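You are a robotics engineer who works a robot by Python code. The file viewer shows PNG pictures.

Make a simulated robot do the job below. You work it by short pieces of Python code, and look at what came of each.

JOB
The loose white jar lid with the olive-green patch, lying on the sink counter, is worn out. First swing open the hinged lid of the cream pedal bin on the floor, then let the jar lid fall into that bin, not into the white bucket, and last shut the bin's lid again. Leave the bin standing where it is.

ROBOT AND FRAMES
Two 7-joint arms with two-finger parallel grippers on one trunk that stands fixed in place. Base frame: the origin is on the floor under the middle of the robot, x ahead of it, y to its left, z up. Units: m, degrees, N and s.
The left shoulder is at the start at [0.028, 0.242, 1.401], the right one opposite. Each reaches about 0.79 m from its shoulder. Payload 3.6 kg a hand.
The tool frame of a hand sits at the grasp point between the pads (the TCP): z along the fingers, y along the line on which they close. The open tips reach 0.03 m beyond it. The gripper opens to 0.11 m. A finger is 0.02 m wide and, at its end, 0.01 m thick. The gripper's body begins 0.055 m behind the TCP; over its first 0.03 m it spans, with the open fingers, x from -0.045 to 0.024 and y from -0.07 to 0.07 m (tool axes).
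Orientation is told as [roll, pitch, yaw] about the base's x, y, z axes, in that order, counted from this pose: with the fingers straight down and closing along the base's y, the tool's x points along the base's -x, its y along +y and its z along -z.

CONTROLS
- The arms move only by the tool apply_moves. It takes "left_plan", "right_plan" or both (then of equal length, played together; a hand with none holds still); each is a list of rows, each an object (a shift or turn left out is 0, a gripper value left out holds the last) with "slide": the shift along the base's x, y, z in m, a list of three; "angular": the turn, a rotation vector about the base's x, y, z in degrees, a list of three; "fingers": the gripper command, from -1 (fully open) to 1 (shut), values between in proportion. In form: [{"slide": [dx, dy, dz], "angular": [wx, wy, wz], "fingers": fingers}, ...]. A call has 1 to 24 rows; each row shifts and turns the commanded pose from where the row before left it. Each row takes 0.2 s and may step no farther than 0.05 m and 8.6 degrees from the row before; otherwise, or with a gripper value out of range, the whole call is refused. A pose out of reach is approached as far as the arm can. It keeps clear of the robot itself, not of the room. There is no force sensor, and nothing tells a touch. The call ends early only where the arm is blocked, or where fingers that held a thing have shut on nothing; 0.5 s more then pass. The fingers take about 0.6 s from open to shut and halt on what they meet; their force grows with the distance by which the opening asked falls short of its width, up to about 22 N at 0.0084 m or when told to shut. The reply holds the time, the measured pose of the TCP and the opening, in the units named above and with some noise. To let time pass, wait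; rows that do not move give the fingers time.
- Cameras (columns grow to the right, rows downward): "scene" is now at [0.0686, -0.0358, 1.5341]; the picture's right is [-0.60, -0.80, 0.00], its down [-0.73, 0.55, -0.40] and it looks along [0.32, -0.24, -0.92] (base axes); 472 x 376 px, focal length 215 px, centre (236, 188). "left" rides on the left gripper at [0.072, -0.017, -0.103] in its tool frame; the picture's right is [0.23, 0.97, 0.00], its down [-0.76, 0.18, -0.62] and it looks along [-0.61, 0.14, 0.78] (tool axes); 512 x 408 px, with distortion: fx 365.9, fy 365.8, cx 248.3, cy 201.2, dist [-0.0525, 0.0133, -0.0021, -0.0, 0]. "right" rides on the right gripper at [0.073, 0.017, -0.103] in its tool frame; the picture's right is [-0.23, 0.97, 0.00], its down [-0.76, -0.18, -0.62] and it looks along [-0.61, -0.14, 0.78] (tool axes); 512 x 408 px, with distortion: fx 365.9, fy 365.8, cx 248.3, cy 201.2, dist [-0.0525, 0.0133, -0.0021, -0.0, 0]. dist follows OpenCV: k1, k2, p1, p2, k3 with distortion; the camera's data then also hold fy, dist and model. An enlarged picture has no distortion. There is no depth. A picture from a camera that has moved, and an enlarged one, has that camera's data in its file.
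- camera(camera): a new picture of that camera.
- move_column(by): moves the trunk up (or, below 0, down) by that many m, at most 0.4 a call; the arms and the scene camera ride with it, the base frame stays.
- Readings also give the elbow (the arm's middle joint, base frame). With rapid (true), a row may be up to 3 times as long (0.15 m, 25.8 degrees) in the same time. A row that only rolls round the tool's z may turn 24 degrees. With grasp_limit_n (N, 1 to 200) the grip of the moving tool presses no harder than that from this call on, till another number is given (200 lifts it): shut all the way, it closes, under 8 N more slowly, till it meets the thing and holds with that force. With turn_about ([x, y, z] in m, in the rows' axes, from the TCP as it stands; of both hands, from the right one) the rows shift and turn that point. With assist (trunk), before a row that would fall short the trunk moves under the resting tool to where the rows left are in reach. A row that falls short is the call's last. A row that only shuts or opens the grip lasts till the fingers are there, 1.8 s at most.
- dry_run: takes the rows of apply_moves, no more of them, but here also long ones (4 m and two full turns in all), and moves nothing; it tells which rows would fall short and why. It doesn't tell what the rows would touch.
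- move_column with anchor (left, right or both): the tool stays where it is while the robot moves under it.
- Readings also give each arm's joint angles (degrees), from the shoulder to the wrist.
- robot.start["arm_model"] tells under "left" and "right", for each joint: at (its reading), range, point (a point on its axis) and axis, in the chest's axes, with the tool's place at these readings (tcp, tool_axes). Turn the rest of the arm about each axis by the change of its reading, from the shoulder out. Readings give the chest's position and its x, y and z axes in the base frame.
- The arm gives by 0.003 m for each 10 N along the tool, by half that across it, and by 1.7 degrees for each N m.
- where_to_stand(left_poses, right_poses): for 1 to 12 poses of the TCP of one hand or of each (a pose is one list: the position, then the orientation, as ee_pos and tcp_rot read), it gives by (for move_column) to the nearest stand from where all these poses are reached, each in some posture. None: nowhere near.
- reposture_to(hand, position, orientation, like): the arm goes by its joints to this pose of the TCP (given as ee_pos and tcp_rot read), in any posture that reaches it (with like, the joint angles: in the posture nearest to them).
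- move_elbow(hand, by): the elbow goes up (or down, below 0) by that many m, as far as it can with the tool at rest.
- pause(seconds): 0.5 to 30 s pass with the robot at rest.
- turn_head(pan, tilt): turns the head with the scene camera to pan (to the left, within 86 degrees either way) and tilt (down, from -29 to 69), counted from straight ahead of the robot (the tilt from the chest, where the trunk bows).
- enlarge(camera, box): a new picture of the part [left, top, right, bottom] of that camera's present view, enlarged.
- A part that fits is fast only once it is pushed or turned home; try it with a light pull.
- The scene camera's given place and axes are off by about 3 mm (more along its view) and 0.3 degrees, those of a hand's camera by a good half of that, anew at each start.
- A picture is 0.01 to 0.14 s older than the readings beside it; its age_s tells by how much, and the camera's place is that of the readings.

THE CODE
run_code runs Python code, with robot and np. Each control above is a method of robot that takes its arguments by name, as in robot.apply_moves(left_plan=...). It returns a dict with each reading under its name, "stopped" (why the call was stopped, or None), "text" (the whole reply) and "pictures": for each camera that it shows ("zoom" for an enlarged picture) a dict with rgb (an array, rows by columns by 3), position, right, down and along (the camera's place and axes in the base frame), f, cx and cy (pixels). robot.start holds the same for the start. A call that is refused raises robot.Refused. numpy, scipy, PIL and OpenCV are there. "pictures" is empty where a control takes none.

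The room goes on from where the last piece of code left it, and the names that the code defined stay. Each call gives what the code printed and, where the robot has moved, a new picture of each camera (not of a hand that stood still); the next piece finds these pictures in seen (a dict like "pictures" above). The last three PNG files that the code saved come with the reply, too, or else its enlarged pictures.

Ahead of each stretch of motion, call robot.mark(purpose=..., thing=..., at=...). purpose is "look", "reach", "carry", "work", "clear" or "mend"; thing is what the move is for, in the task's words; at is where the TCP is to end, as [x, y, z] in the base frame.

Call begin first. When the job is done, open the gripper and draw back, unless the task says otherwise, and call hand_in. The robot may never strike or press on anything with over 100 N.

Request:
begin()

```text
The code runs in /workdir/runs/start0.
time: 0.0
left_ee_pos: [0.3441, -0.049, 1.1522]
left_tcp_rot: [0.0, 0.0, 0.0]
left_grip_width: 0.1097
left_joint angles: [92.8, 3.9, -102.1, 99.3, 117.3, -93.1, 123.1]
left_elbow: [0.3425, 0.2347, 1.4019]
right_ee_pos: [0.2863, -0.4188, 1.1245]
right_tcp_rot: [0.0, 0.0, 0.0]
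right_grip_width: 0.11
right_joint angles: [-6.0, 47.1, 17.0, 126.1, 162.0, 163.9, 123.7]
right_elbow: [0.0305, -0.4767, 1.1924]
trunk travel left (down, up): [-0.515, 0.248]
chest position: [0.0093, 0.0007, 1.4021]
chest axes: [[0.9997, -0.0004, -0.0236], [0.0004, 1.0, 0.0002], [0.0236, -0.0002, 0.9997]]
head pan, tilt: [-36.8, 66.2]
at 0 s; pictures: scene, right, left
```

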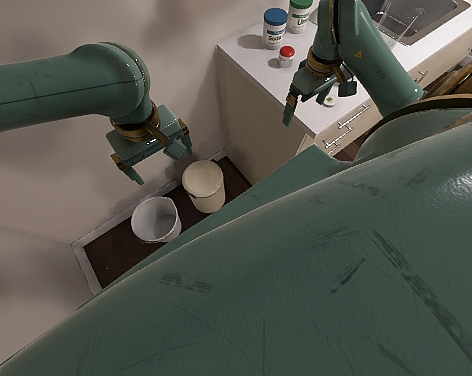

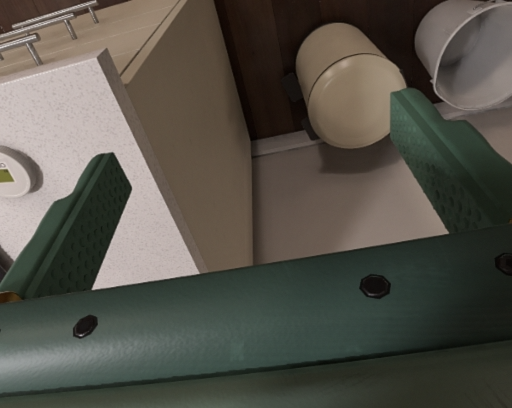

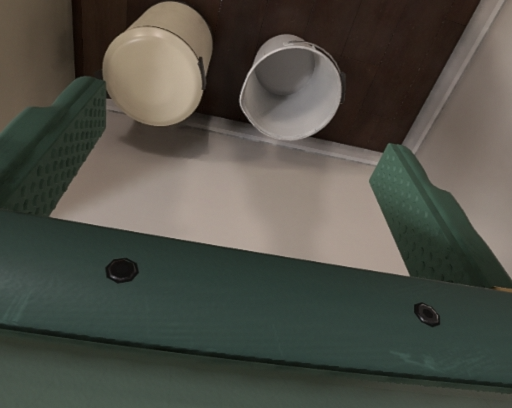

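```python
print(robot.start.keys())
print(robot.start['text'])
print(robot.start['arm_model'])
for k,v in robot.start['pictures'].items():
    print(k,{a:b for a,b in v.items() if a!='rgb'})
from PIL import Image
z1=robot.enlarge(camera='scene',box=[165,145,245,225])['pictures']['zoom']
z2=robot.enlarge(camera='right',box=[270,10,430,170])['pictures']['zoom']
z3=robot.enlarge(camera='left',box=[85,0,235,140])['pictures']['zoom']
for z in (z1,z2,z3): print({a:(b if a!='rgb' else b.shape) for a,b in z.items()})
```

```text
dict_keys(['stopped', 'text', 'time', 'left_ee_pos', 'left_tcp_rot', 'left_grip_width', 'left_joint angles', 'left_elbow', 'right_ee_pos', 'right_tcp_rot', 'right_grip_width', 'right_joint angles', 'right_elbow', 'trunk travel left (down, up)', 'chest position', 'chest axes', 'head pan, tilt', 'pictures', 'arm_model'])
time: 0.0
left_ee_pos: [0.3441, -0.049, 1.1522]
left_tcp_rot: [0.0, 0.0, 0.0]
left_grip_width: 0.1097
left_joint angles: [92.8, 3.9, -102.1, 99.3, 117.3, -93.1, 123.1]
left_elbow: [0.3425, 0.2347, 1.4019]
right_ee_pos: [0.2863, -0.4188, 1.1245]
right_tcp_rot: [0.0, 0.0, 0.0]
right_grip_width: 0.11
right_joint angles: [-6.0, 47.1, 17.0, 126.1, 162.0, 163.9, 123.7]
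right_elbow: [0.0305, -0.4767, 1.1924]
trunk travel left (down, up): [-0.515, 0.248]
chest position: [0.0093, 0.0007, 1.4021]
chest axes: [[0.9997, -0.0004, -0.0236], [0.0004, 1.0, 0.0002], [0.0236, -0.0002, 0.9997]]
head pan, tilt: [-36.8, 66.2]
{'left': {'at': [92.77, 3.93, -102.1, 99.32, 117.31, -93.13, 123.13], 'range': [[-66.0, 170.0], [-23.0, 147.0], [-147.0, 147.0], [2.0, 144.0], [-164.0, 164.0], [-164.0, 164.0], [-172.0, 172.0]], 'point': [[0.0195, 0.174, 0.0002], [0.0195, 0.242, 0.0002], [0.1128, 0.2484, 0.0047], [0.3327, 0.2349, 0.0093], [0.3539, 0.1426, -0.0097], [0.3372, -0.0481, -0.051], [0.3385, -0.0482, -0.106]], 'axis': [[0.0, -1.0, 0.0002], [-0.0486, 0.0002, 0.9988], [-0.9965, -0.0686, -0.0484], [0.0332, 0.2088, -0.9774], [0.0853, 0.9738, 0.211], [-0.7367, 0.4736, 0.4827], [-0.0237, 0.0003, 0.9997]], 'slides': [False, False, False, False, False, False, False], 'tcp': [0.3417, -0.0482, -0.241], 'tool_axes': [[-0.9997, 0.0002, -0.0237], [0.0002, 1.0, -0.0003], [0.0237, -0.0003, -0.9997]]}, 'right': {'at': [-5.98, 47.15, 17.02, 126.09, 161.96, 163.87, 123.72], 'range': [[-66.0, 170.0], [-23.0, 147.0], [-147.0, 147.0], [2.0, 144.0], [-164.0, 164.0], [-164.0, 164.0], [-172.0, 172.0]], 'point': [[0.0195, -0.1734, 0.0003], [0.0195, -0.2414, 0.0003], [0.0129, -0.3101, -0.063], [0.0259, -0.476, -0.2074], [0.1173, -0.4717, -0.1761], [0.2795, -0.4186, -0.08], [0.2808, -0.4186, -0.135]], 'axis': [[0.0, -1.0, 0.0002], [-0.9946, 0.0, 0.1038], [-0.0706, -0.7333, -0.6763], [-0.2183, -0.6502, 0.7278], [0.8281, 0.2711, 0.4906], [0.7324, 0.4805, -0.4823], [0.0246, -0.0001, -0.9997]], 'slides': [False, False, False, False, False, False, False], 'tcp': [0.2841, -0.4186, -0.27], 'tool_axes': [[-0.9997, 0.0003, -0.0246], [0.0003, 1.0, -0.0001], [0.0246, -0.0001, -0.9997]]}}
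scene {'position': array([ 0.0686, -0.0358,  1.5341]), 'right': array([-0.5996, -0.8003,  0.    ]), 'down': array([-0.7323,  0.5487, -0.4033]), 'along': array([ 0.3227, -0.2418, -0.9151]), 'f': 214.9, 'cx': 236.0, 'cy': 188.0, 'age_s': 0.041}
right {'position': array([ 0.214 , -0.4027,  1.2285]), 'right': array([ 2.290e-01,  9.734e-01, -1.000e-04]), 'down': array([ 0.7605, -0.1788,  0.6243]), 'along': array([ 0.6076, -0.143 , -0.7812]), 'f': 365.9, 'cx': 248.3, 'cy': 201.2, 'fy': 365.8, 'dist': array([-0.0525,  0.0133, -0.0021, -0.    ,  0.    ]), 'model': 'radial', 'age_s': 0.019}
left {'position': array([ 0.2735, -0.0675,  1.2565]), 'right': array([-2.258e-01,  9.742e-01, -1.000e-04]), 'down': array([0.7616, 0.1767, 0.6235]), 'along': array([ 0.6074,  0.1406, -0.7819]), 'f': 365.9, 'cx': 248.3, 'cy': 201.2, 'fy': 365.8, 'dist': array([-0.0525,  0.0133, -0.0021, -0.    ,  0.    ]), 'model': 'radial', 'age_s': 0.019}
{'position': array([ 0.0686, -0.0358,  1.5341]), 'right': array([-0.5996, -0.8003,  0.    ]), 'down': array([-0.7323,  0.5487, -0.4033]), 'along': array([ 0.3227, -0.2418, -0.9151]), 'f': 1009.9, 'cx': 381.7, 'cy': 202.1, 'age_s': 0.041, 'rgb': (376, 472, 3)}
{'position': array([ 0.214 , -0.4027,  1.2285]), 'right': array([ 2.290e-01,  9.734e-01, -1.000e-04]), 'down': array([ 0.7605, -0.1788,  0.6243]), 'along': array([ 0.6076, -0.143 , -0.7812]), 'f': 913.8, 'cx': -3.3, 'cy': 487.4, 'age_s': 0.019, 'rgb': (410, 512, 3)}
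{'position': array([ 0.2735, -0.0675,  1.2565]), 'right': array([-2.258e-01,  9.742e-01, -1.000e-04]), 'down': array([0.7616, 0.1767, 0.6235]), 'along': array([ 0.6074,  0.1406, -0.7819]), 'f': 1040.9, 'cx': 512.1, 'cy': 583.7, 'age_s': 0.019, 'rgb': (410, 512, 3)}
at 0 s; pictures: 002_zoom.png, 003_zoom.png, 004_zoom.png
```

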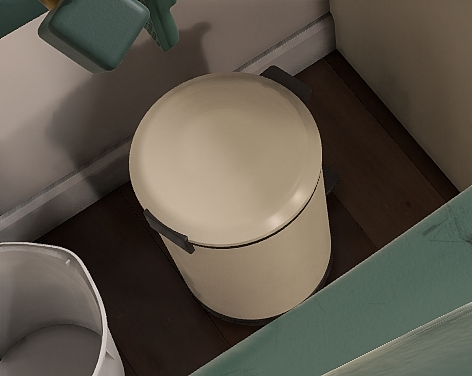

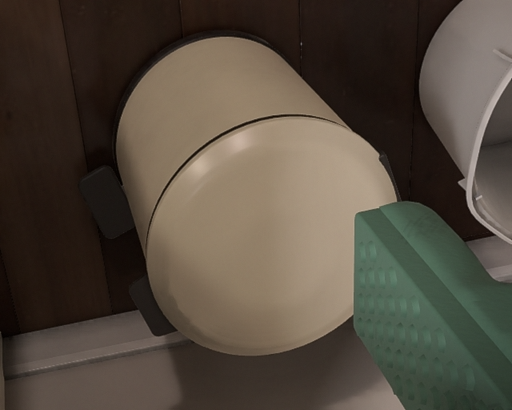

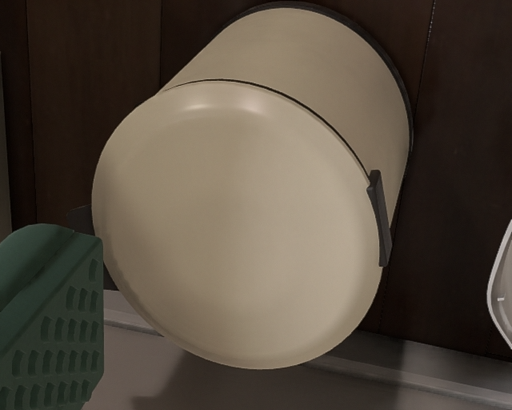

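```python
import cv2
from scipy.spatial.transform import Rotation as Rot
from scipy.optimize import least_squares
np.set_printoptions(precision=4,suppress=True)
def ray(p,u,v):
    fx=p['f'];fy=p.get('fy',fx)
    if p.get('dist') is not None:
        K=np.array([[fx,0,p['cx']],[0,fy,p['cy']],[0,0,1]])
        x,y=cv2.undistortPoints(np.array([[[u,v]]],float),K,np.array(p['dist'],float))[0,0]
    else:
        x=(u-p['cx'])/fx;y=(v-p['cy'])/fy
    d=x*np.array(p['right'])+y*np.array(p['down'])+np.array(p['along'])
    return np.array(p['position']),d/np.linalg.norm(d)
def onz(p,u,v,z):
    o,d=ray(p,u,v);return o+d*(z-o[2])/d[2]
def tri(*obs):
    A=np.zeros((3,3));b=np.zeros(3);rs=[]
    for p,u,v in obs:
        o,d=ray(p,u,v);M=np.eye(3)-np.outer(d,d);A+=M;b+=M@o;rs.append((o,M))
    X=np.linalg.solve(A,b)
    return X,[round(float(np.linalg.norm(M@(X-o))),4) for o,M in rs]
def proj(p,X):
    X=np.atleast_2d(X)-np.array(p['position'])
    z=X@np.array(p['along']);x=X@np.array(p['right'])/z;y=X@np.array(p['down'])/z
    if p.get('dist') is not None:
        k1,k2,p1,p2,k3=p['dist'];r2=x*x+y*y;s=1+k1*r2+k2*r2**2+k3*r2**3
        x,y=x*s+2*p1*x*y+p2*(r2+2*x*x),y*s+p1*(r2+2*y*y)+2*p2*x*y
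    return np.c_[x*p['f']+p['cx'],y*p.get('fy',p['f'])+p['cy']]
def zoom(cam,box): return robot.enlarge(camera=cam,box=list(map(float,box)))['pictures']['zoom']
def save(p,name,s=2,gamma=1.0,pts=None):
    im=(255*(p['rgb']/255.)**gamma).astype(np.uint8)
    im=cv2.resize(im,None,fx=s,fy=s,interpolation=cv2.INTER_CUBIC)
    if pts is not None:
        for u,v in proj(p,pts):
            if abs(u)<5000 and abs(v)<5000: cv2.circle(im,(int(round((u+.5)*s-.5)),int(round((v+.5)*s-.5))),1,(255,0,0),-1)
    Image.fromarray(im).save(name)
S0=robot.start['pictures']
save(z1,'a.png',2,0.7);save(z2,'b.png',2,0.7);save(z3,'c.png',2,0.7)
```

```text
at 0 s; pictures: a.png, b.png, c.png
```

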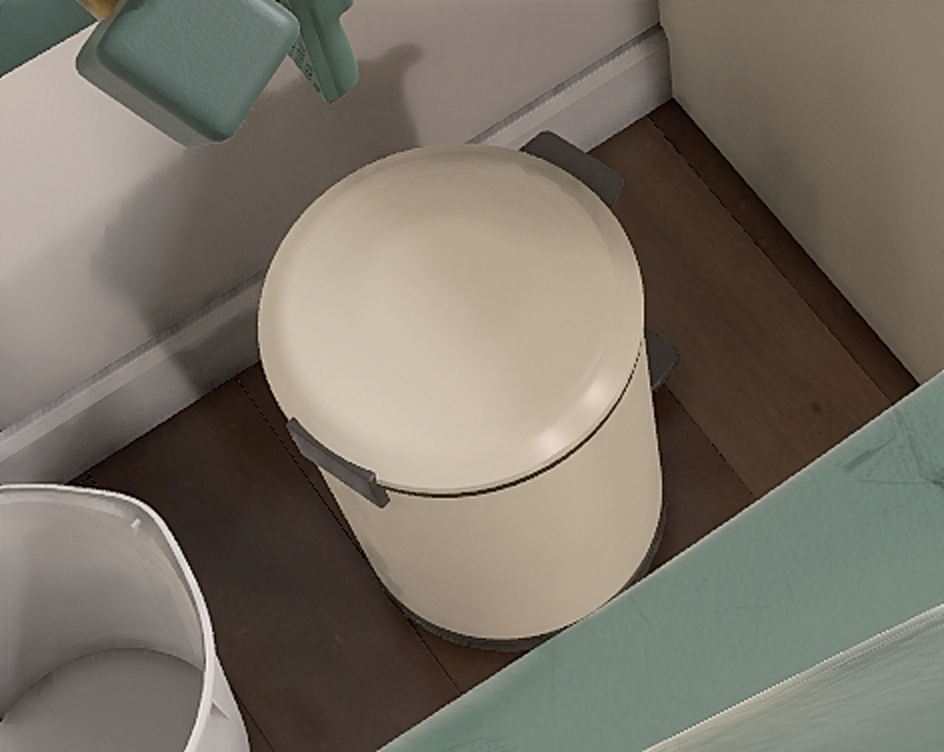

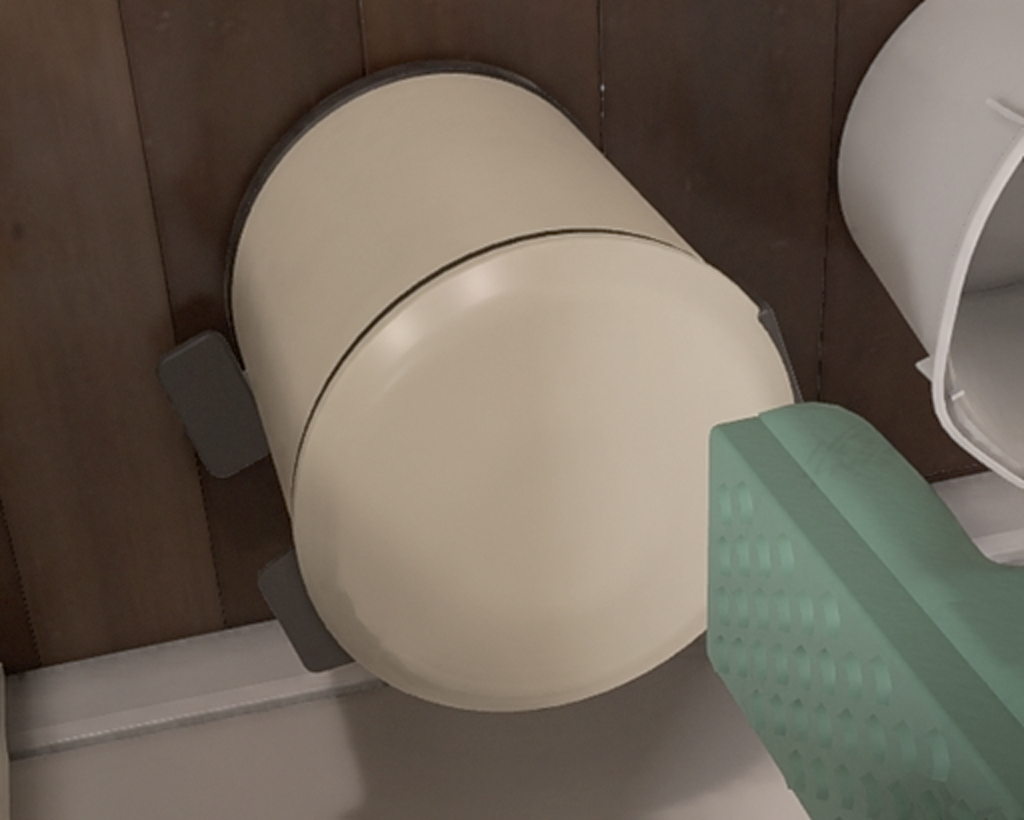

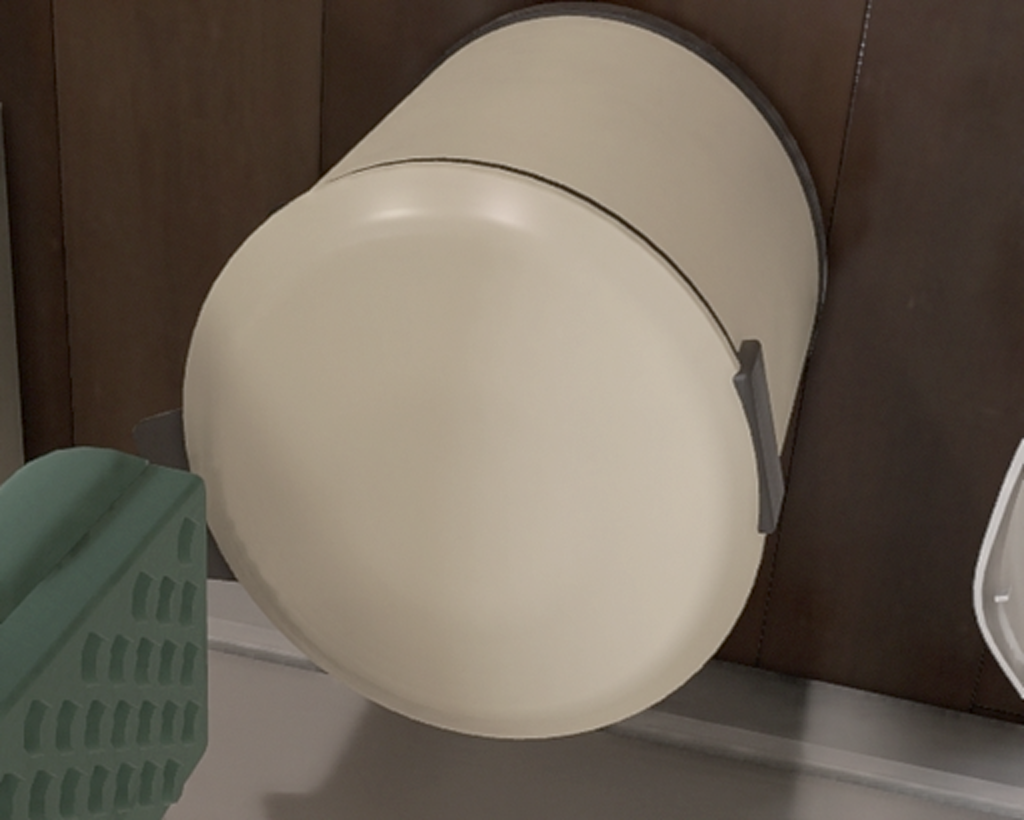

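```python
h=lambda p,u,v,s=2:(p,(u+.5)/s-.5,(v+.5)/s-.5)
print('tab far',tri(h(z1,545,128),h(z2,308,675)))
print('tab near',tri(h(z1,627,178),h(z2,255,573),h(z3,132,424)))
print('hinge near top',tri(h(z1,376,475),h(z3,750,375),h(z2,768,310)))
print('hinge far top',tri(h(z1,287,424),h(z3,774,531)))
print('pedal',tri(h(z1,683,352),h(z2,155,365)))
print('corner floor',tri(h(z1,672,97),h(z2,3,672)))
# rim circle
rim=[h(z1,*q) for q in [(258,325),(280,235),(340,175),(450,144),(580,185),(640,270),(640,345),(600,420),(520,478),(440,494),(275,395)]]+\
 [h(z2,*q) for q in [(293,510),(320,400),(400,300),(480,250),(580,232),(690,255),(760,315),(500,712),(600,692),(680,650),(400,692),(320,610)]]+\
 [h(z3,*q) for q in [(183,390),(215,280),(300,197),(430,160),(560,190),(680,275),(760,570),(700,670),(520,739),(380,700),(260,610)]]
def fitcircle(obs,x0):
    def f(x): return [np.linalg.norm(onz(p,u,v,x[2])[:2]-x[:2])-x[3] for p,u,v in obs]
    r=least_squares(f,x0);return r.x,np.std(r.fun)
print(fitcircle(rim,[.55,-.2,.3,.1]))
for q in [(0,670),(270,620)]:print('wall base',onz(*h(z2,*q),0))
for q in [(210,580),(1020,720)]:print('wall base',onz(*h(z3,*q),0))
z4=zoom('scene',[280,60,370,140]);z5=zoom('right',[0,120,100,220]);z6=zoom('scene',[200,0,400,160])
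save(z4,'a.png');save(z5,'b.png');save(z6,'c.png')
```

```text
tab far (array([ 0.732 , -0.35  ,  0.3583]), [0.0034, 0.0034])
tab near (array([ 0.6587, -0.3688,  0.3696]), [0.0057, 0.0023, 0.0035])
hinge near top (array([ 0.5768, -0.119 ,  0.3768]), [0.0056, 0.0051, 0.0018])
hinge far top (array([ 0.6008, -0.0919,  0.4641]), [0.0007, 0.0007])
pedal (array([ 0.6574, -0.3993,  0.0667]), [0.0043, 0.0043])
corner floor (array([ 0.8905, -0.5537,  0.0009]), [0.0062, 0.0062])
(array([ 0.6485, -0.2226,  0.3669,  0.1252]), np.float64(0.003531418860993428))
wall base [ 0.8818 -0.5551  0.    ]
wall base [ 0.8869 -0.3499  0.    ]
wall base [ 0.904  -0.4486  0.    ]
wall base [0.8826 0.0702 0.    ]
at 0 s; pictures: a.png, b.png, c.png
```

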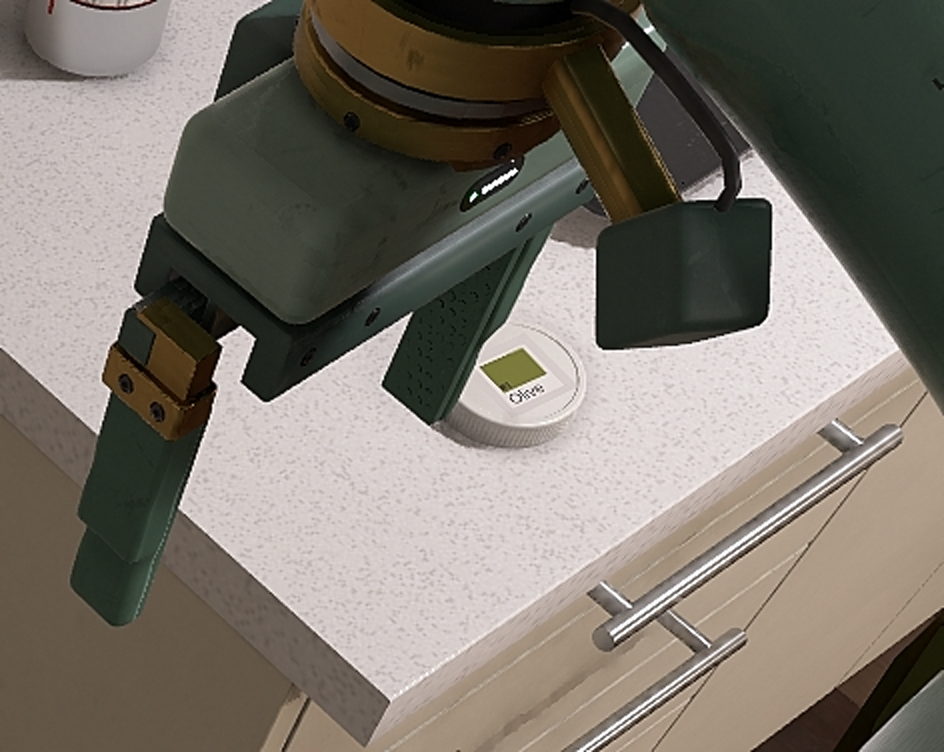

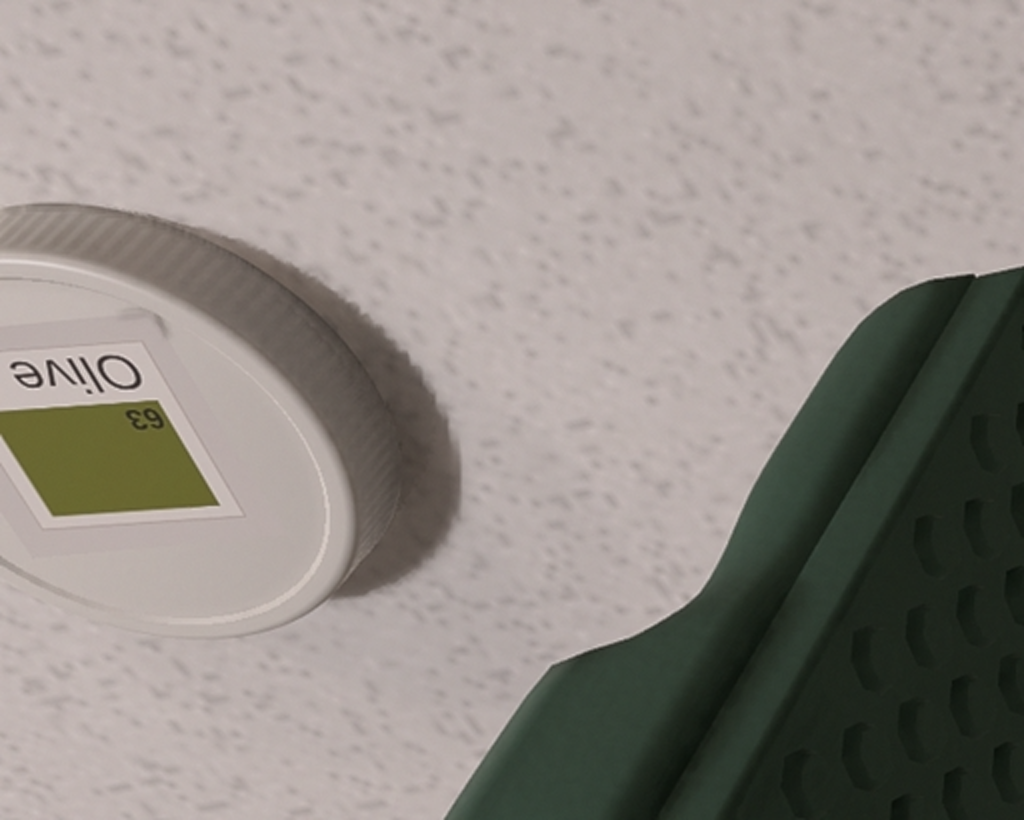

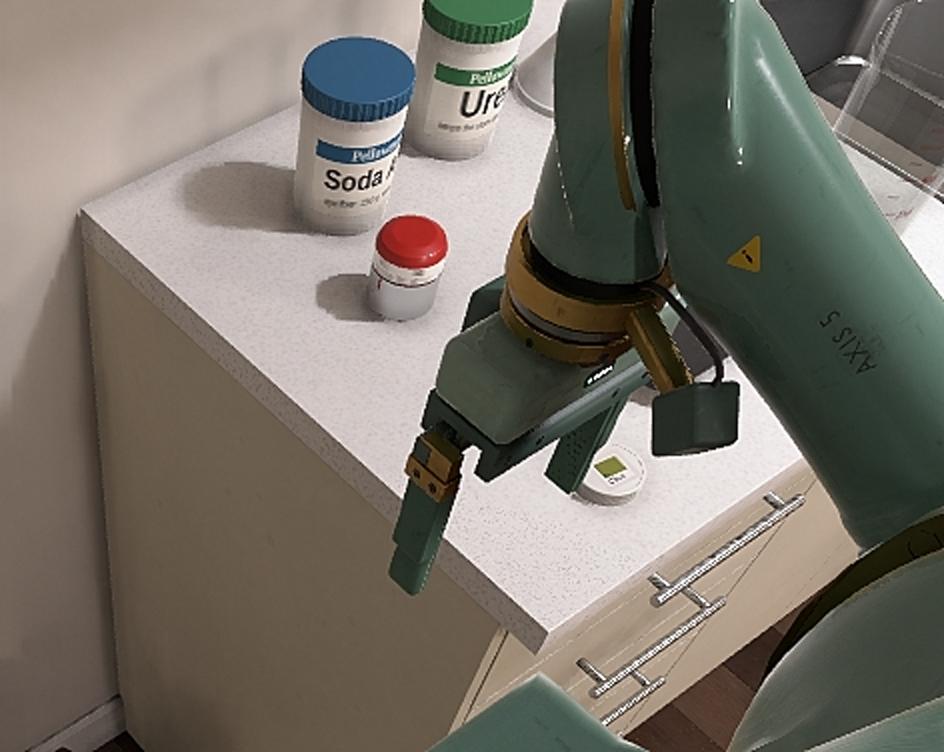

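```python
print('patch 63 corner',tri(h(z4,503,394),h(z5,159,399)))
print('patch far +y',tri(h(z4,478,367),h(z5,220,504)))
print('patch far -y',tri(h(z4,522,347),h(z5,53,517)))
z7=zoom('right',[40,0,200,128]);save(z7,'a.png')
print('counter corner',tri(h(z4,388,700),(S0['right'],97,57)))
print('counter back',onz(*h(z6,80,210),.92))
z8=zoom('scene',[320,0,472,130]);save(z8,'b.png')
z9=zoom('scene',[60,80,220,240]);save(z9,'c.png')
```

```text
patch 63 corner (array([ 0.3564, -0.6869,  0.9245]), [0.0023, 0.0023])
patch far +y (array([ 0.3789, -0.7025,  0.9115]), [0.0024, 0.0024])
patch far -y (array([ 0.3768, -0.7276,  0.9094]), [0.0024, 0.0024])
counter corner (array([ 0.2778, -0.5439,  0.9235]), [0.0024, 0.0024])
counter back [ 0.8918 -0.5448  0.92  ]
at 0 s; pictures: a.png, b.png, c.png
```

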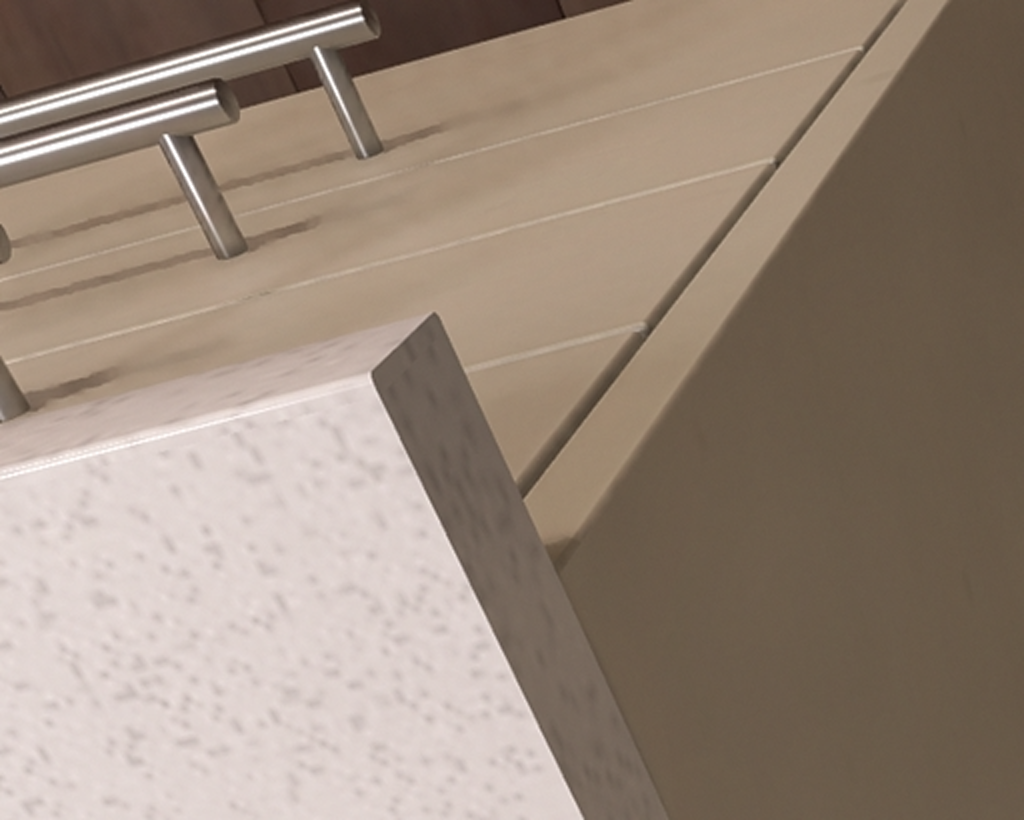

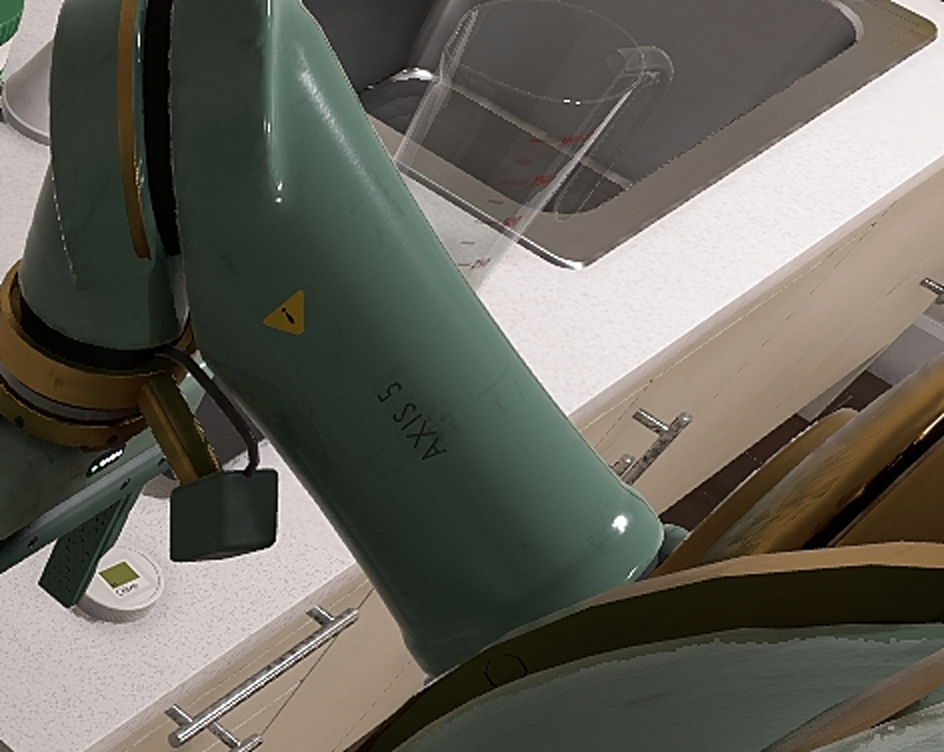

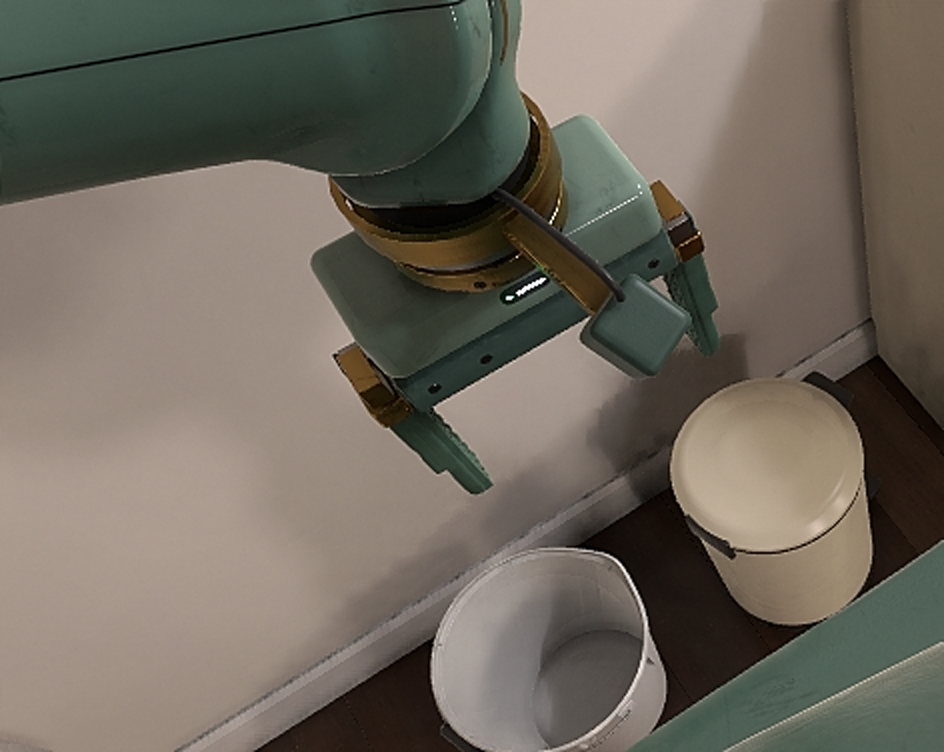

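```python
print('counter corner',tri(h(z4,388,700),h(z7,372,375)),tri(h(z4,365,745),h(z7,436,313)))
for hand in ('left','right'):
  for pose in ([.70,-.37,.38,0,0,0],[.70,-.37,.38,0,-30,0],[.70,-.37,.38,0,-60,0],[.70,-.37,.38,-40,-40,0],[.70,-.37,.38,40,-30,0],[.65,-.22,.45,0,0,0],[.65,-.22,.45,0,-40,0],[.6,-.08,.63,0,-60,0],[.365,-.71,.93,0,0,0]):
    try:
        r=robot.where_to_stand(**{hand+'_poses':[pose]});print(hand,pose,r['text'])
    except robot.Refused as e: print(hand,pose,'ref',e)
```

```text
counter corner (array([ 0.2785, -0.5454,  0.9216]), [0.0023, 0.0023]) (array([ 0.278 , -0.5449,  0.8953]), [0.0022, 0.0022])
left [0.7, -0.37, 0.38, 0, 0, 0] by: None
left [0.7, -0.37, 0.38, 0, -30, 0] by: None
left [0.7, -0.37, 0.38, 0, -60, 0] by: None
left [0.7, -0.37, 0.38, -40, -40, 0] by: None
left [0.7, -0.37, 0.38, 40, -30, 0] by: None
left [0.65, -0.22, 0.45, 0, 0, 0] by: None
left [0.65, -0.22, 0.45, 0, -40, 0] by: None
left [0.6, -0.08, 0.63, 0, -60, 0] by: -0.5
left [0.365, -0.71, 0.93, 0, 0, 0] by: None
right [0.7, -0.37, 0.38, 0, 0, 0] by: None
right [0.7, -0.37, 0.38, 0, -30, 0] by: -0.5
right [0.7, -0.37, 0.38, 0, -60, 0] by: -0.5
right [0.7, -0.37, 0.38, -40, -40, 0] by: None
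right [0.7, -0.37, 0.38, 40, -30, 0] by: None
right [0.65, -0.22, 0.45, 0, 0, 0] by: -0.5
right [0.65, -0.22, 0.45, 0, -40, 0] by: -0.5
right [0.6, -0.08, 0.63, 0, -60, 0] by: -0.3
right [0.365, -0.71, 0.93, 0, 0, 0] by: -0.4
at 0 s; pictures: scene
```

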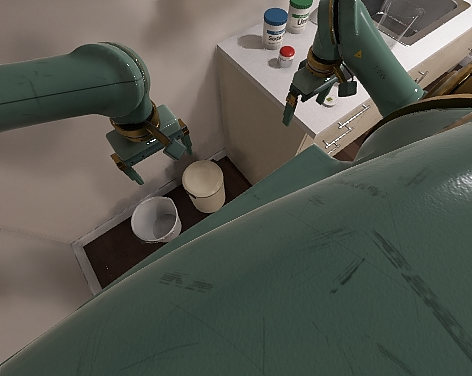

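```python
AM=robot.start['arm_model']
R0=np.diag([-1.,1,-1])
def rpy2R(r): return Rot.from_euler('xyz',r,degrees=True).as_matrix()@R0
def R2rpy(R): return Rot.from_matrix(R@R0.T).as_euler('xyz',degrees=True)
def fk(hand,q,cp,ca):
    m=AM[hand];R=np.eye(3);t=np.zeros(3);pts=[]
    for i in range(7):
        p=np.array(m['point'][i]);a=np.array(m['axis'][i]);a=a/np.linalg.norm(a)
        pts.append(R@p+t)
        Ri=Rot.from_rotvec(a*np.radians(q[i]-m['at'][i])).as_matrix()
        t=t+R@(p-Ri@p);R=R@Ri
    pts.append(R@np.array(m['tcp'])+t)
    C=np.array(ca).T
    return np.array(pts)@C.T+np.array(cp), C@R@np.array(m['tool_axes']).T
st=robot.start
for hd in('left','right'):
    P,R=fk(hd,st[hd+'_joint angles'],st['chest position'],st['chest axes']);print(P,R2rpy(R))
for e in (2,10,20,30,40,60,90):
    q=list(st['right_joint angles']);q[3]=e
    P,R=fk('right',q,st['chest position'],st['chest axes']);print(e,np.linalg.norm(P[5]-P[1]))
import time
t=time.time()
for z in (1.3,1.1,0.9,0.7,0.5,0.35):
    out=[]
    for x in (0.6,.7,.75,.8,.85,.9,.95,1.0,1.05):
        pitch=-90 if z>0.8 else -np.degrees(np.arctan2(x-.2,.9-z))
        r=robot.where_to_stand(right_poses=[[x,-.24,z,0,float(pitch)+1,0]]);out.append(r['by'])
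    print(z,out)
print(time.time()-t)
```

```text
[[ 0.0289  0.1747  1.4019]
 [ 0.0289  0.2427  1.4019]
 [ 0.1223  0.249   1.4042]
 [ 0.3422  0.2353  1.4038]
 [ 0.3629  0.143   1.3843]
 [ 0.3452 -0.0477  1.3433]
 [ 0.3452 -0.0478  1.2883]
 [ 0.3453 -0.0478  1.1533]] [-0.0282 -0.0355 -0.0618]
[[ 0.0287 -0.1727  1.4019]
 [ 0.0287 -0.2407  1.4019]
 [ 0.0206 -0.3093  1.3387]
 [ 0.03   -0.4751  1.1938]
 [ 0.1221 -0.4708  1.2229]
 [ 0.2866 -0.4178  1.3152]
 [ 0.2866 -0.4177  1.2601]
 [ 0.2865 -0.4175  1.1251]] [ 0.1098 -0.0039 -0.0019]
2 0.6010357385391469
10 0.6029136061403544
20 0.6011369544143154
30 0.5947924003084203
40 0.5839284632409083
60 0.5490089131769781
90 0.4658984892643429
1.3 [0.0, -0.1, -0.2, -0.3, None, None, None, None, None]
1.1 [0.0, -0.2, -0.3, -0.4, -0.5, -0.5, None, None, None]
0.9 [-0.2, -0.3, -0.4, -0.4, -0.5, -0.5, -0.5, None, None]
0.7 [-0.3, -0.4, -0.4, -0.5, -0.5, -0.5, None, None, None]
0.5 [-0.4, -0.5, -0.5, -0.5, None, None, None, None, None]
0.35 [-0.5, -0.5, None, None, None, None, None, None, None]
6.842519521713257
at 0 s; pictures: scene
```

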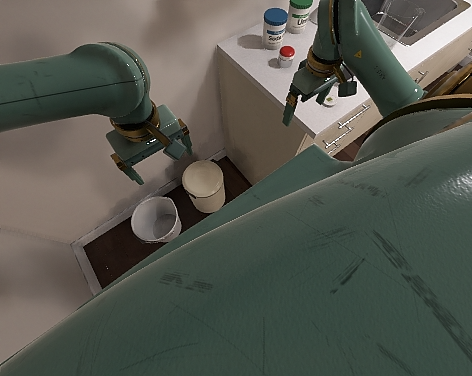

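```python
def maxreach(by,dirdeg,c):
    d=np.array([np.sin(np.radians(dirdeg)),0,-np.cos(np.radians(dirdeg))])
    lo,hi=0.6,0.95
    for i in range(7):
        m=(lo+hi)/2;p=c+d*m
        b=robot.where_to_stand(right_poses=[[*map(float,p),0,-float(dirdeg),0]])['by']
        if b is not None and b>=by-1e-6: lo=m
        else: hi=m
    return c+d*lo
for by,x in ((0,.03),(-.1,.08),(-.2,.12),(-.3,.16),(-.4,.19),(-.5,.22)):
    c=np.array([x,-.241,1.402+by])
    pts=np.array([maxreach(by,a,c) for a in (30,55,80)])
    r=least_squares(lambda v:np.linalg.norm(pts[:,[0,2]]-[v[0],1.402+by],axis=1)-v[1],[x,.79])
    print(by,r.x,r.fun)
```

```text
0 [0.0239 0.6794] [ 0.0002 -0.0006  0.0004]
-0.1 [0.0448 0.6757] [ 0.     -0.0001  0.    ]
-0.2 [0.066  0.6778] [ 0.     -0.0001  0.    ]
-0.3 [0.0991 0.6815] [ 0.0002 -0.0006  0.0004]
-0.4 [0.1361 0.6887] [ 0.     -0.0001  0.    ]
-0.5 [0.1862 0.7739] [-0.0006  0.0017 -0.0011]
at 0 s; pictures: scene
```

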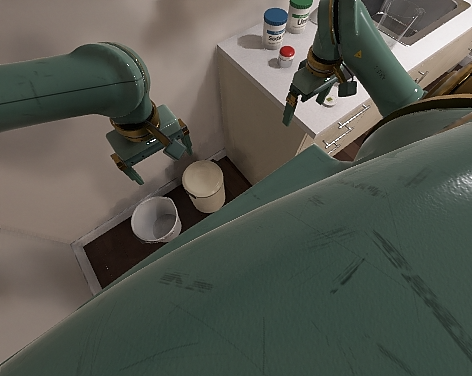

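```python
print('left corner',onz(S0['left'],386,153,0),onz(S0['left'],480,0,0),onz(S0['scene'],84,248,0))
za=zoom('scene',[205,148,235,172]);zb=zoom('right',[285,105,345,153]);
save(za,'a.png',2,.6);save(zb,'b.png',2,.6)
for z in (.37,.38,.39):
    print(z,onz(*h(z3,746,375),z),onz(*h(z3,771,531),z),onz(*h(z1,372,480),z),onz(*h(z1,288,424),z))
def ik(hand,p,R,q0,cp,ca,wq=0.0003,elbow=None):
    rg=np.array(AM[hand]['range']);q0=np.clip(q0,rg[:,0]+.01,rg[:,1]-.01)
    def f(q):
        P,Rr=fk(hand,q,cp,ca)
        e=[(P[-1]-p)*10,Rot.from_matrix(Rr@R.T).as_rotvec()*2,(q-q0)*wq]
        if elbow is not None: e.append((P[3]-elbow)*0.05)
        return np.concatenate(e)
    r=least_squares(f,q0,bounds=(rg[:,0],rg[:,1]))
    P,Rr=fk(hand,r.x,cp,ca)
    return r.x,P,np.linalg.norm(P[-1]-p),np.degrees(np.linalg.norm(Rot.from_matrix(Rr@R.T).as_rotvec()))
def toolR(yaw,dip,roll=0):
    # fingers along yaw, dipping; camera (tool +x) on the right-hand (-y) side for roll 0
    z=np.array([np.cos(np.radians(yaw))*np.cos(np.radians(dip)),np.sin(np.radians(yaw))*np.cos(np.radians(dip)),-np.sin(np.radians(dip))])
    x=np.array([np.sin(np.radians(yaw)),-np.cos(np.radians(yaw)),0]);y=np.cross(z,x)
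    return np.c_[x,y,z]@Rot.from_euler('z',roll,degrees=True).as_matrix()
def rows_to(p0,Ra,poses,fing=None):
    out=[]
    for i,(p,R) in enumerate(poses):
        d={'slide':[float(v) for v in p-p0],'angular':[float(v) for v in np.degrees(Rot.from_matrix(R@Ra.T).as_rotvec())]}
        if fing is not None: d['fingers']=float(fing[i] if np.ndim(fing) else fing)
        out.append(d);p0,Ra=p,R
    return out
def line(p0,Ra,p1,Rb,n):
    rv=Rot.from_matrix(Rb@Ra.T).as_rotvec()
    return [(p0+(p1-p0)*s,Rot.from_rotvec(rv*s).as_matrix()@Ra) for s in np.arange(1,n+1)/n]
p0=np.array(st['right_ee_pos'])
for roll in (0,180):
    r=robot.dry_run(right_plan=rows_to(p0,R0,line(p0,R0,np.array([.56,-.34,.98]),toolR(19,22,roll),16)))
    print(r['text'],r.keys())
```

```text
left corner [0.8853 0.6398 0.    ] [ 0.3065  0.6817 -0.    ] [0.8782 0.6769 0.    ]
0.37 [ 0.5758 -0.1172  0.37  ] [ 0.6398 -0.0968  0.37  ] [ 0.5839 -0.1185  0.37  ] [ 0.6475 -0.0966  0.37  ]
0.38 [ 0.5723 -0.1166  0.38  ] [ 0.6357 -0.0965  0.38  ] [ 0.5795 -0.1178  0.38  ] [ 0.6425 -0.0961  0.38  ]
0.39 [ 0.5689 -0.1161  0.39  ] [ 0.6316 -0.0962  0.39  ] [ 0.5751 -0.1171  0.39  ] [ 0.6375 -0.0956  0.39  ]
right hand would fall short: row 10, 11, 12, 13, 14, 15, 16 (row 10: the arm would meet the robot's body; short by 0.014 m and 5.0 degrees; another posture of the arm reaches the last pose; with assist the robot looks for a place from which the rows are in reach) dict_keys(['stopped', 'text', 'right hand would fall short', 'pictures'])
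every row is in reach dict_keys(['stopped', 'text', 'every row is in reach', 'pictures'])
at 0 s; pictures: scene, a.png, b.png
```

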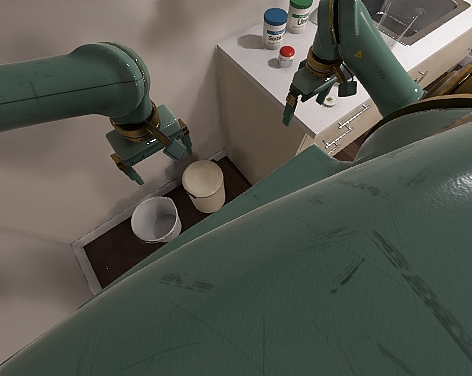

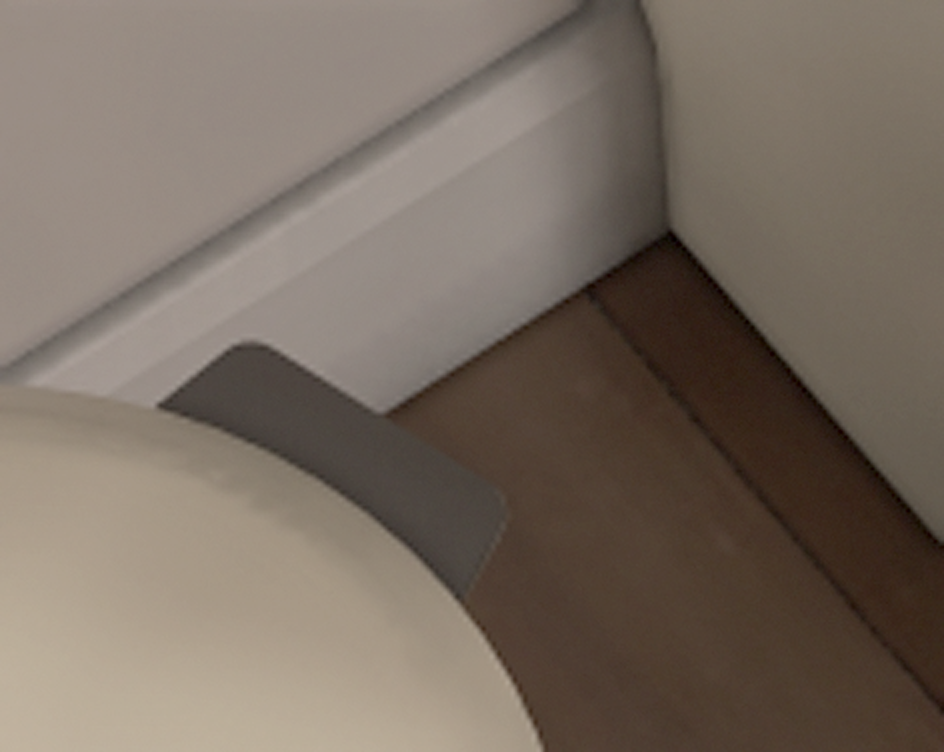

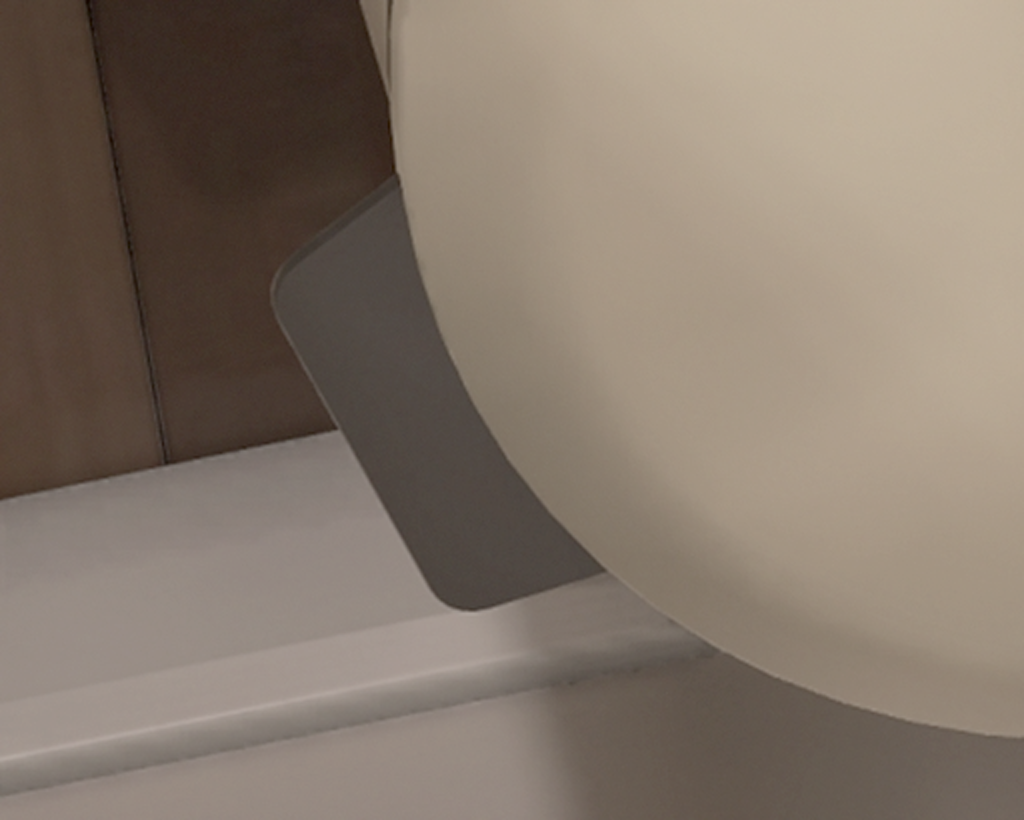

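```python
for q in [(398,182),(268,290),(445,620),(605,572)]: print(onz(*h(zb,*q),.367))
for q in [(460,595),(515,492),(248,333),(158,406)]: print(onz(*h(za,*q),.367))
bow=np.radians(25)
caL=np.array([[np.cos(bow),0,-np.sin(bow)],[0,1,0],[np.sin(bow),0,np.cos(bow)]]);cpL=np.array([.177,0,.895])
C=np.array([.6485,-.2226,.367]);yaw=18.5
ax=np.array([np.cos(np.radians(yaw)),np.sin(np.radians(yaw)),0]);fr=np.array([ax[1],-ax[0],0]);H=C-fr*.125
def arc(p,R,a):
    Q=Rot.from_rotvec(-ax*np.radians(a)).as_matrix();return H+Q@(p-H),Q@R
rng=np.random.default_rng(0)
def sols(p,R,cp,ca,n=25,hand='right'):
    out=[];rg=np.array(AM[hand]['range'])
    for i in range(n):
        q,P,e,ea=ik(hand,p,R,rng.uniform(rg[:,0],rg[:,1]),cp,ca,wq=1e-5)
        if e<.002 and ea<1: out.append((q,P))
    return out
np.set_printoptions(precision=3,suppress=True,linewidth=150)
for roll in (0,180):
  for a in (0,100):
    p,R=arc(C+fr*.138-ax*.045,toolR(19,20,roll),a)
    print(roll,a,p,R2rpy(R))
    for q,P in sorted(sols(p,R,cpL,caL,14),key=lambda s:(np.sign(s[0][5]),s[0][2])): print('   ',q.round(0),P[3])
```

```text
[ 0.6472 -0.3477  0.367 ]
[ 0.6603 -0.3692  0.367 ]
[ 0.7232 -0.3501  0.367 ]
[ 0.7205 -0.3246  0.367 ]
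[ 0.6552 -0.3482  0.367 ]
[ 0.6679 -0.3705  0.367 ]
[ 0.7302 -0.3487  0.367 ]
[ 0.727  -0.3247  0.367 ]
0 0 [ 0.65  -0.368  0.367] [-70.   0. 109.]
    [  63.   43. -103.   50.  -87.  -48.  106.] [ 0.342 -0.432  0.686]
    [  78.   34. -147.   50.   94.   68. -103.] [ 0.395 -0.402  0.708]
    [ 34.  31. -25.  50. -23.  30. -52.] [ 0.264 -0.392  0.621]
    [ 33.  12.  19.  50. -91.  48. -32.] [ 0.264 -0.318  0.591]
    [  35.    8.   29.   50. -105.   54.  -33.] [ 0.273 -0.299  0.589]
    [  38.    4.   40.   50. -117.   60.  -36.] [ 0.286 -0.281  0.59 ]
    [  56.   -5.   86.   50. -164.   83.  -56.] [ 0.356 -0.243  0.618]
0 100 [ 0.552 -0.075  0.626] [107.167  79.988 -74.377]
    [ 23.  17. -54. 118. -58. -69. -94.] [ 0.203 -0.31   0.581]
    [  -2.  -16.  -24.  118.  -97.  -16. -110.] [ 0.082 -0.144  0.611]
    [  -5.  -23.  -19.  118. -120.   -7.  -95.] [ 0.075 -0.111  0.628]
    [ 58.  27. -92. 118.  82. 114.  43.] [ 0.354 -0.359  0.644]
    [ 54.  27. -88. 118.  83. 109.  44.] [ 0.339 -0.359  0.635]
    [ -5. -22. -20. 118.  60.   8.  77.] [ 0.076 -0.114  0.627]
180 0 [ 0.65  -0.368  0.367] [ 70.  -0. -71.]
    [  57.   43.  -89.   50. -100.  -43.  -74.] [ 0.325 -0.433  0.676]
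    [  56.   43.  -88.   50. -101.  -43.  -73.] [ 0.324 -0.433  0.675]
    [ 33.  28. -17.  50. 159. -32. -29.] [ 0.26  -0.381  0.614]
    [ 37.   5.  37.  50.  98. -59.  -4.] [ 0.282 -0.286  0.589]
    [ 58.  43. -91.  50.  60.  44.  83.] [ 0.328 -0.433  0.678]
    [ 32.  26. -11.  50. -47.  33. 139.] [ 0.258 -0.372  0.609]
180 100 [ 0.552 -0.075  0.626] [-107.167  -79.988  105.623]
    [  88.   18. -124.  118.   32. -159.  171.] [ 0.459 -0.316  0.736]
    [  70.   26. -105.  118.   -7. -129.  133.] [ 0.399 -0.352  0.676]
    [  63.   27.  -96.  118.  -18. -119.  123.] [ 0.37  -0.358  0.654]
    [ 21.  15. -51. 118. -61. -65.  84.] [ 0.189 -0.3    0.579]
    [ 15.  10. -44. 118. -67. -55.  79.] [ 0.159 -0.273  0.577]
    [  -5.  -23.  -20.  118. -118.   -8.   83.] [ 0.076 -0.112  0.628]
    [  36.   24.  -68.  118.   84.   86. -133.] [ 0.262 -0.342  0.598]
    [ -5. -23. -19. 118.  56.   7. -99.] [ 0.075 -0.111  0.628]
    [ -5. -23. -19. 118.  56.   7. -99.] [ 0.075 -0.111  0.628]
    [ -5. -23. -19. 118.  56.   7. -99.] [ 0.075 -0.111  0.628]
at 0 s; pictures: none, as the robot has not moved
```

```python
pre=np.array([.565,-.35,.48]);Rpre=toolR(20,25,0)
cp,ca=st['chest position'],st['chest axes']
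for q,P in sorted(sols(pre+[0,0,.515],Rpre,cp,ca,30),key=lambda s:(np.sign(s[0][5]),s[0][2])): print('   ',q.round(0),P[3])
print('low')
for q,P in sorted(sols(pre,Rpre,cpL,caL,30),key=lambda s:(np.sign(s[0][5]),s[0][2])): print('   ',q.round(0),P[3])
print(robot.dry_run(left_plan=[{'slide':[.006,.034,0]}]*8)['text'])
```

```text
[  59.   52. -106.   70.  -79.  -23.   86.] [ 0.208 -0.468  1.281]
    [ 54.  52. -96.  70. -85. -19.  84.] [ 0.196 -0.47   1.268]
    [ 31.  48. -55.  70. 164.  -3. 166.] [ 0.154 -0.458  1.214]
    [ 31.  48. -55.  70. 164.  -3. 166.] [ 0.154 -0.458  1.214]
    [ 31.  48. -55.  70. 164.  -3. 166.] [ 0.154 -0.458  1.214]
    [ 31.  48. -55.  70. 160.  -4. 169.] [ 0.153 -0.458  1.213]
    [  15.   31.  -12.   70.   87.  -29. -136.] [ 0.123 -0.394  1.145]
    [  15.   25.   -3.   70.   83.  -36. -137.] [ 0.122 -0.369  1.132]
    [  14.   23.   -0.   70.   82.  -38. -138.] [ 0.122 -0.361  1.128]
    [  16.   11.   17.   70.   75.  -52. -142.] [ 0.134 -0.31   1.115]
    [ 80.   1. 147.  70.  -1. -84. 149.] [ 0.329 -0.264  1.315]
    [ 80.   1. 147.  70.  -1. -84. 149.] [ 0.329 -0.264  1.315]
    [  56.   52. -100.   70.   87.   21. -106.] [ 0.201 -0.469  1.274]
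    [ 29.  48. -52.  70. -41.   4.   5.] [ 0.151 -0.456  1.209]
    [ 27.  46. -47.  70. -63.   6.  23.] [ 0.146 -0.451  1.201]
    [ 25.  45. -43.  70. -73.   8.  29.] [ 0.142 -0.447  1.195]
    [ 19.  39. -28.  70. -93.  17.  34.] [ 0.13  -0.427  1.171]
    [  17.   35.  -19.   70. -101.   23.   32.] [ 0.125 -0.41   1.156]
    [  15.   17.    8.   70. -125.   45.   17.] [ 0.126 -0.336  1.12 ]
    [ 57. -14. 101.  70. 160.  90. -51.] [ 0.281 -0.191  1.222]
    [ 79.   0. 145.  70. 131.  85. -78.] [ 0.328 -0.26   1.312]
low
    [ 101.   62. -147.  102.  -51.  -58.   78.] [ 0.342 -0.511  0.825]
    [ 101.   62. -147.  102.  -51.  -58.   78.] [ 0.342 -0.511  0.825]
    [  69.   72. -104.  102.  -62.  -40.   64.] [ 0.277 -0.528  0.792]
    [ 54.  72. -86. 102. -65. -34.  60.] [ 0.257 -0.529  0.78 ]
    [ 36.  70. -64. 102. -68. -27.  54.] [ 0.233 -0.527  0.763]
    [ 32.  70. -58. 102. -69. -25.  53.] [ 0.226 -0.525  0.758]
    [  7.  54. -18. 102. -29.  -3. -15.] [ 0.161 -0.489  0.698]
    [  7.  54. -18. 102. -27.  -3. -16.] [ 0.161 -0.489  0.698]
    [  6.  53. -17. 102. -13.  -3. -32.] [ 0.159 -0.487  0.695]
    [  6.  53. -16. 102.   7.  -3. -52.] [ 0.157 -0.485  0.693]
    [  6.  53. -16. 102.   9.  -3. -54.] [ 0.157 -0.484  0.693]
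    [   9.    9.   24.  102.   83.  -55. -138.] [ 0.136 -0.3    0.585]
    [  24.  -12.   47.  102.   80.  -85. -144.] [ 0.207 -0.196  0.577]
    [ 100.   -3.  145.  102.   26. -127.  160.] [ 0.49  -0.242  0.781]
    [ 101.   -1.  147.  102.   23. -126.  156.] [ 0.492 -0.252  0.787]
    [ 101.   -1.  147.  102.   23. -126.  156.] [ 0.492 -0.252  0.787]
    [  74.   71. -111.  102.   97.   42. -136.] [ 0.284 -0.528  0.796]
    [  51.   72.  -82.  102.   97.   33. -138.] [ 0.253 -0.529  0.777]
    [   8.   56.  -21.  102.  123.    5. -168.] [ 0.167 -0.495  0.705]
    [  7.  55. -19. 102. 142.   3. 172.] [ 0.162 -0.49   0.699]
    [  7.  55. -19. 102. 142.   3. 172.] [ 0.162 -0.49   0.699]
    [  6.  54. -18. 102. 164.   3. 149.] [ 0.159 -0.487  0.696]
    [   4.   47.  -10.  102. -114.    8.   59.] [ 0.143 -0.466  0.675]
    [  21.  -10.   43.  102. -146.   81.   -9.] [ 0.195 -0.209  0.575]
    [ 101.   -1.  147.  102.  114.  126. -113.] [ 0.492 -0.252  0.787]
every row is in reach
at 0 s; pictures: scene
```

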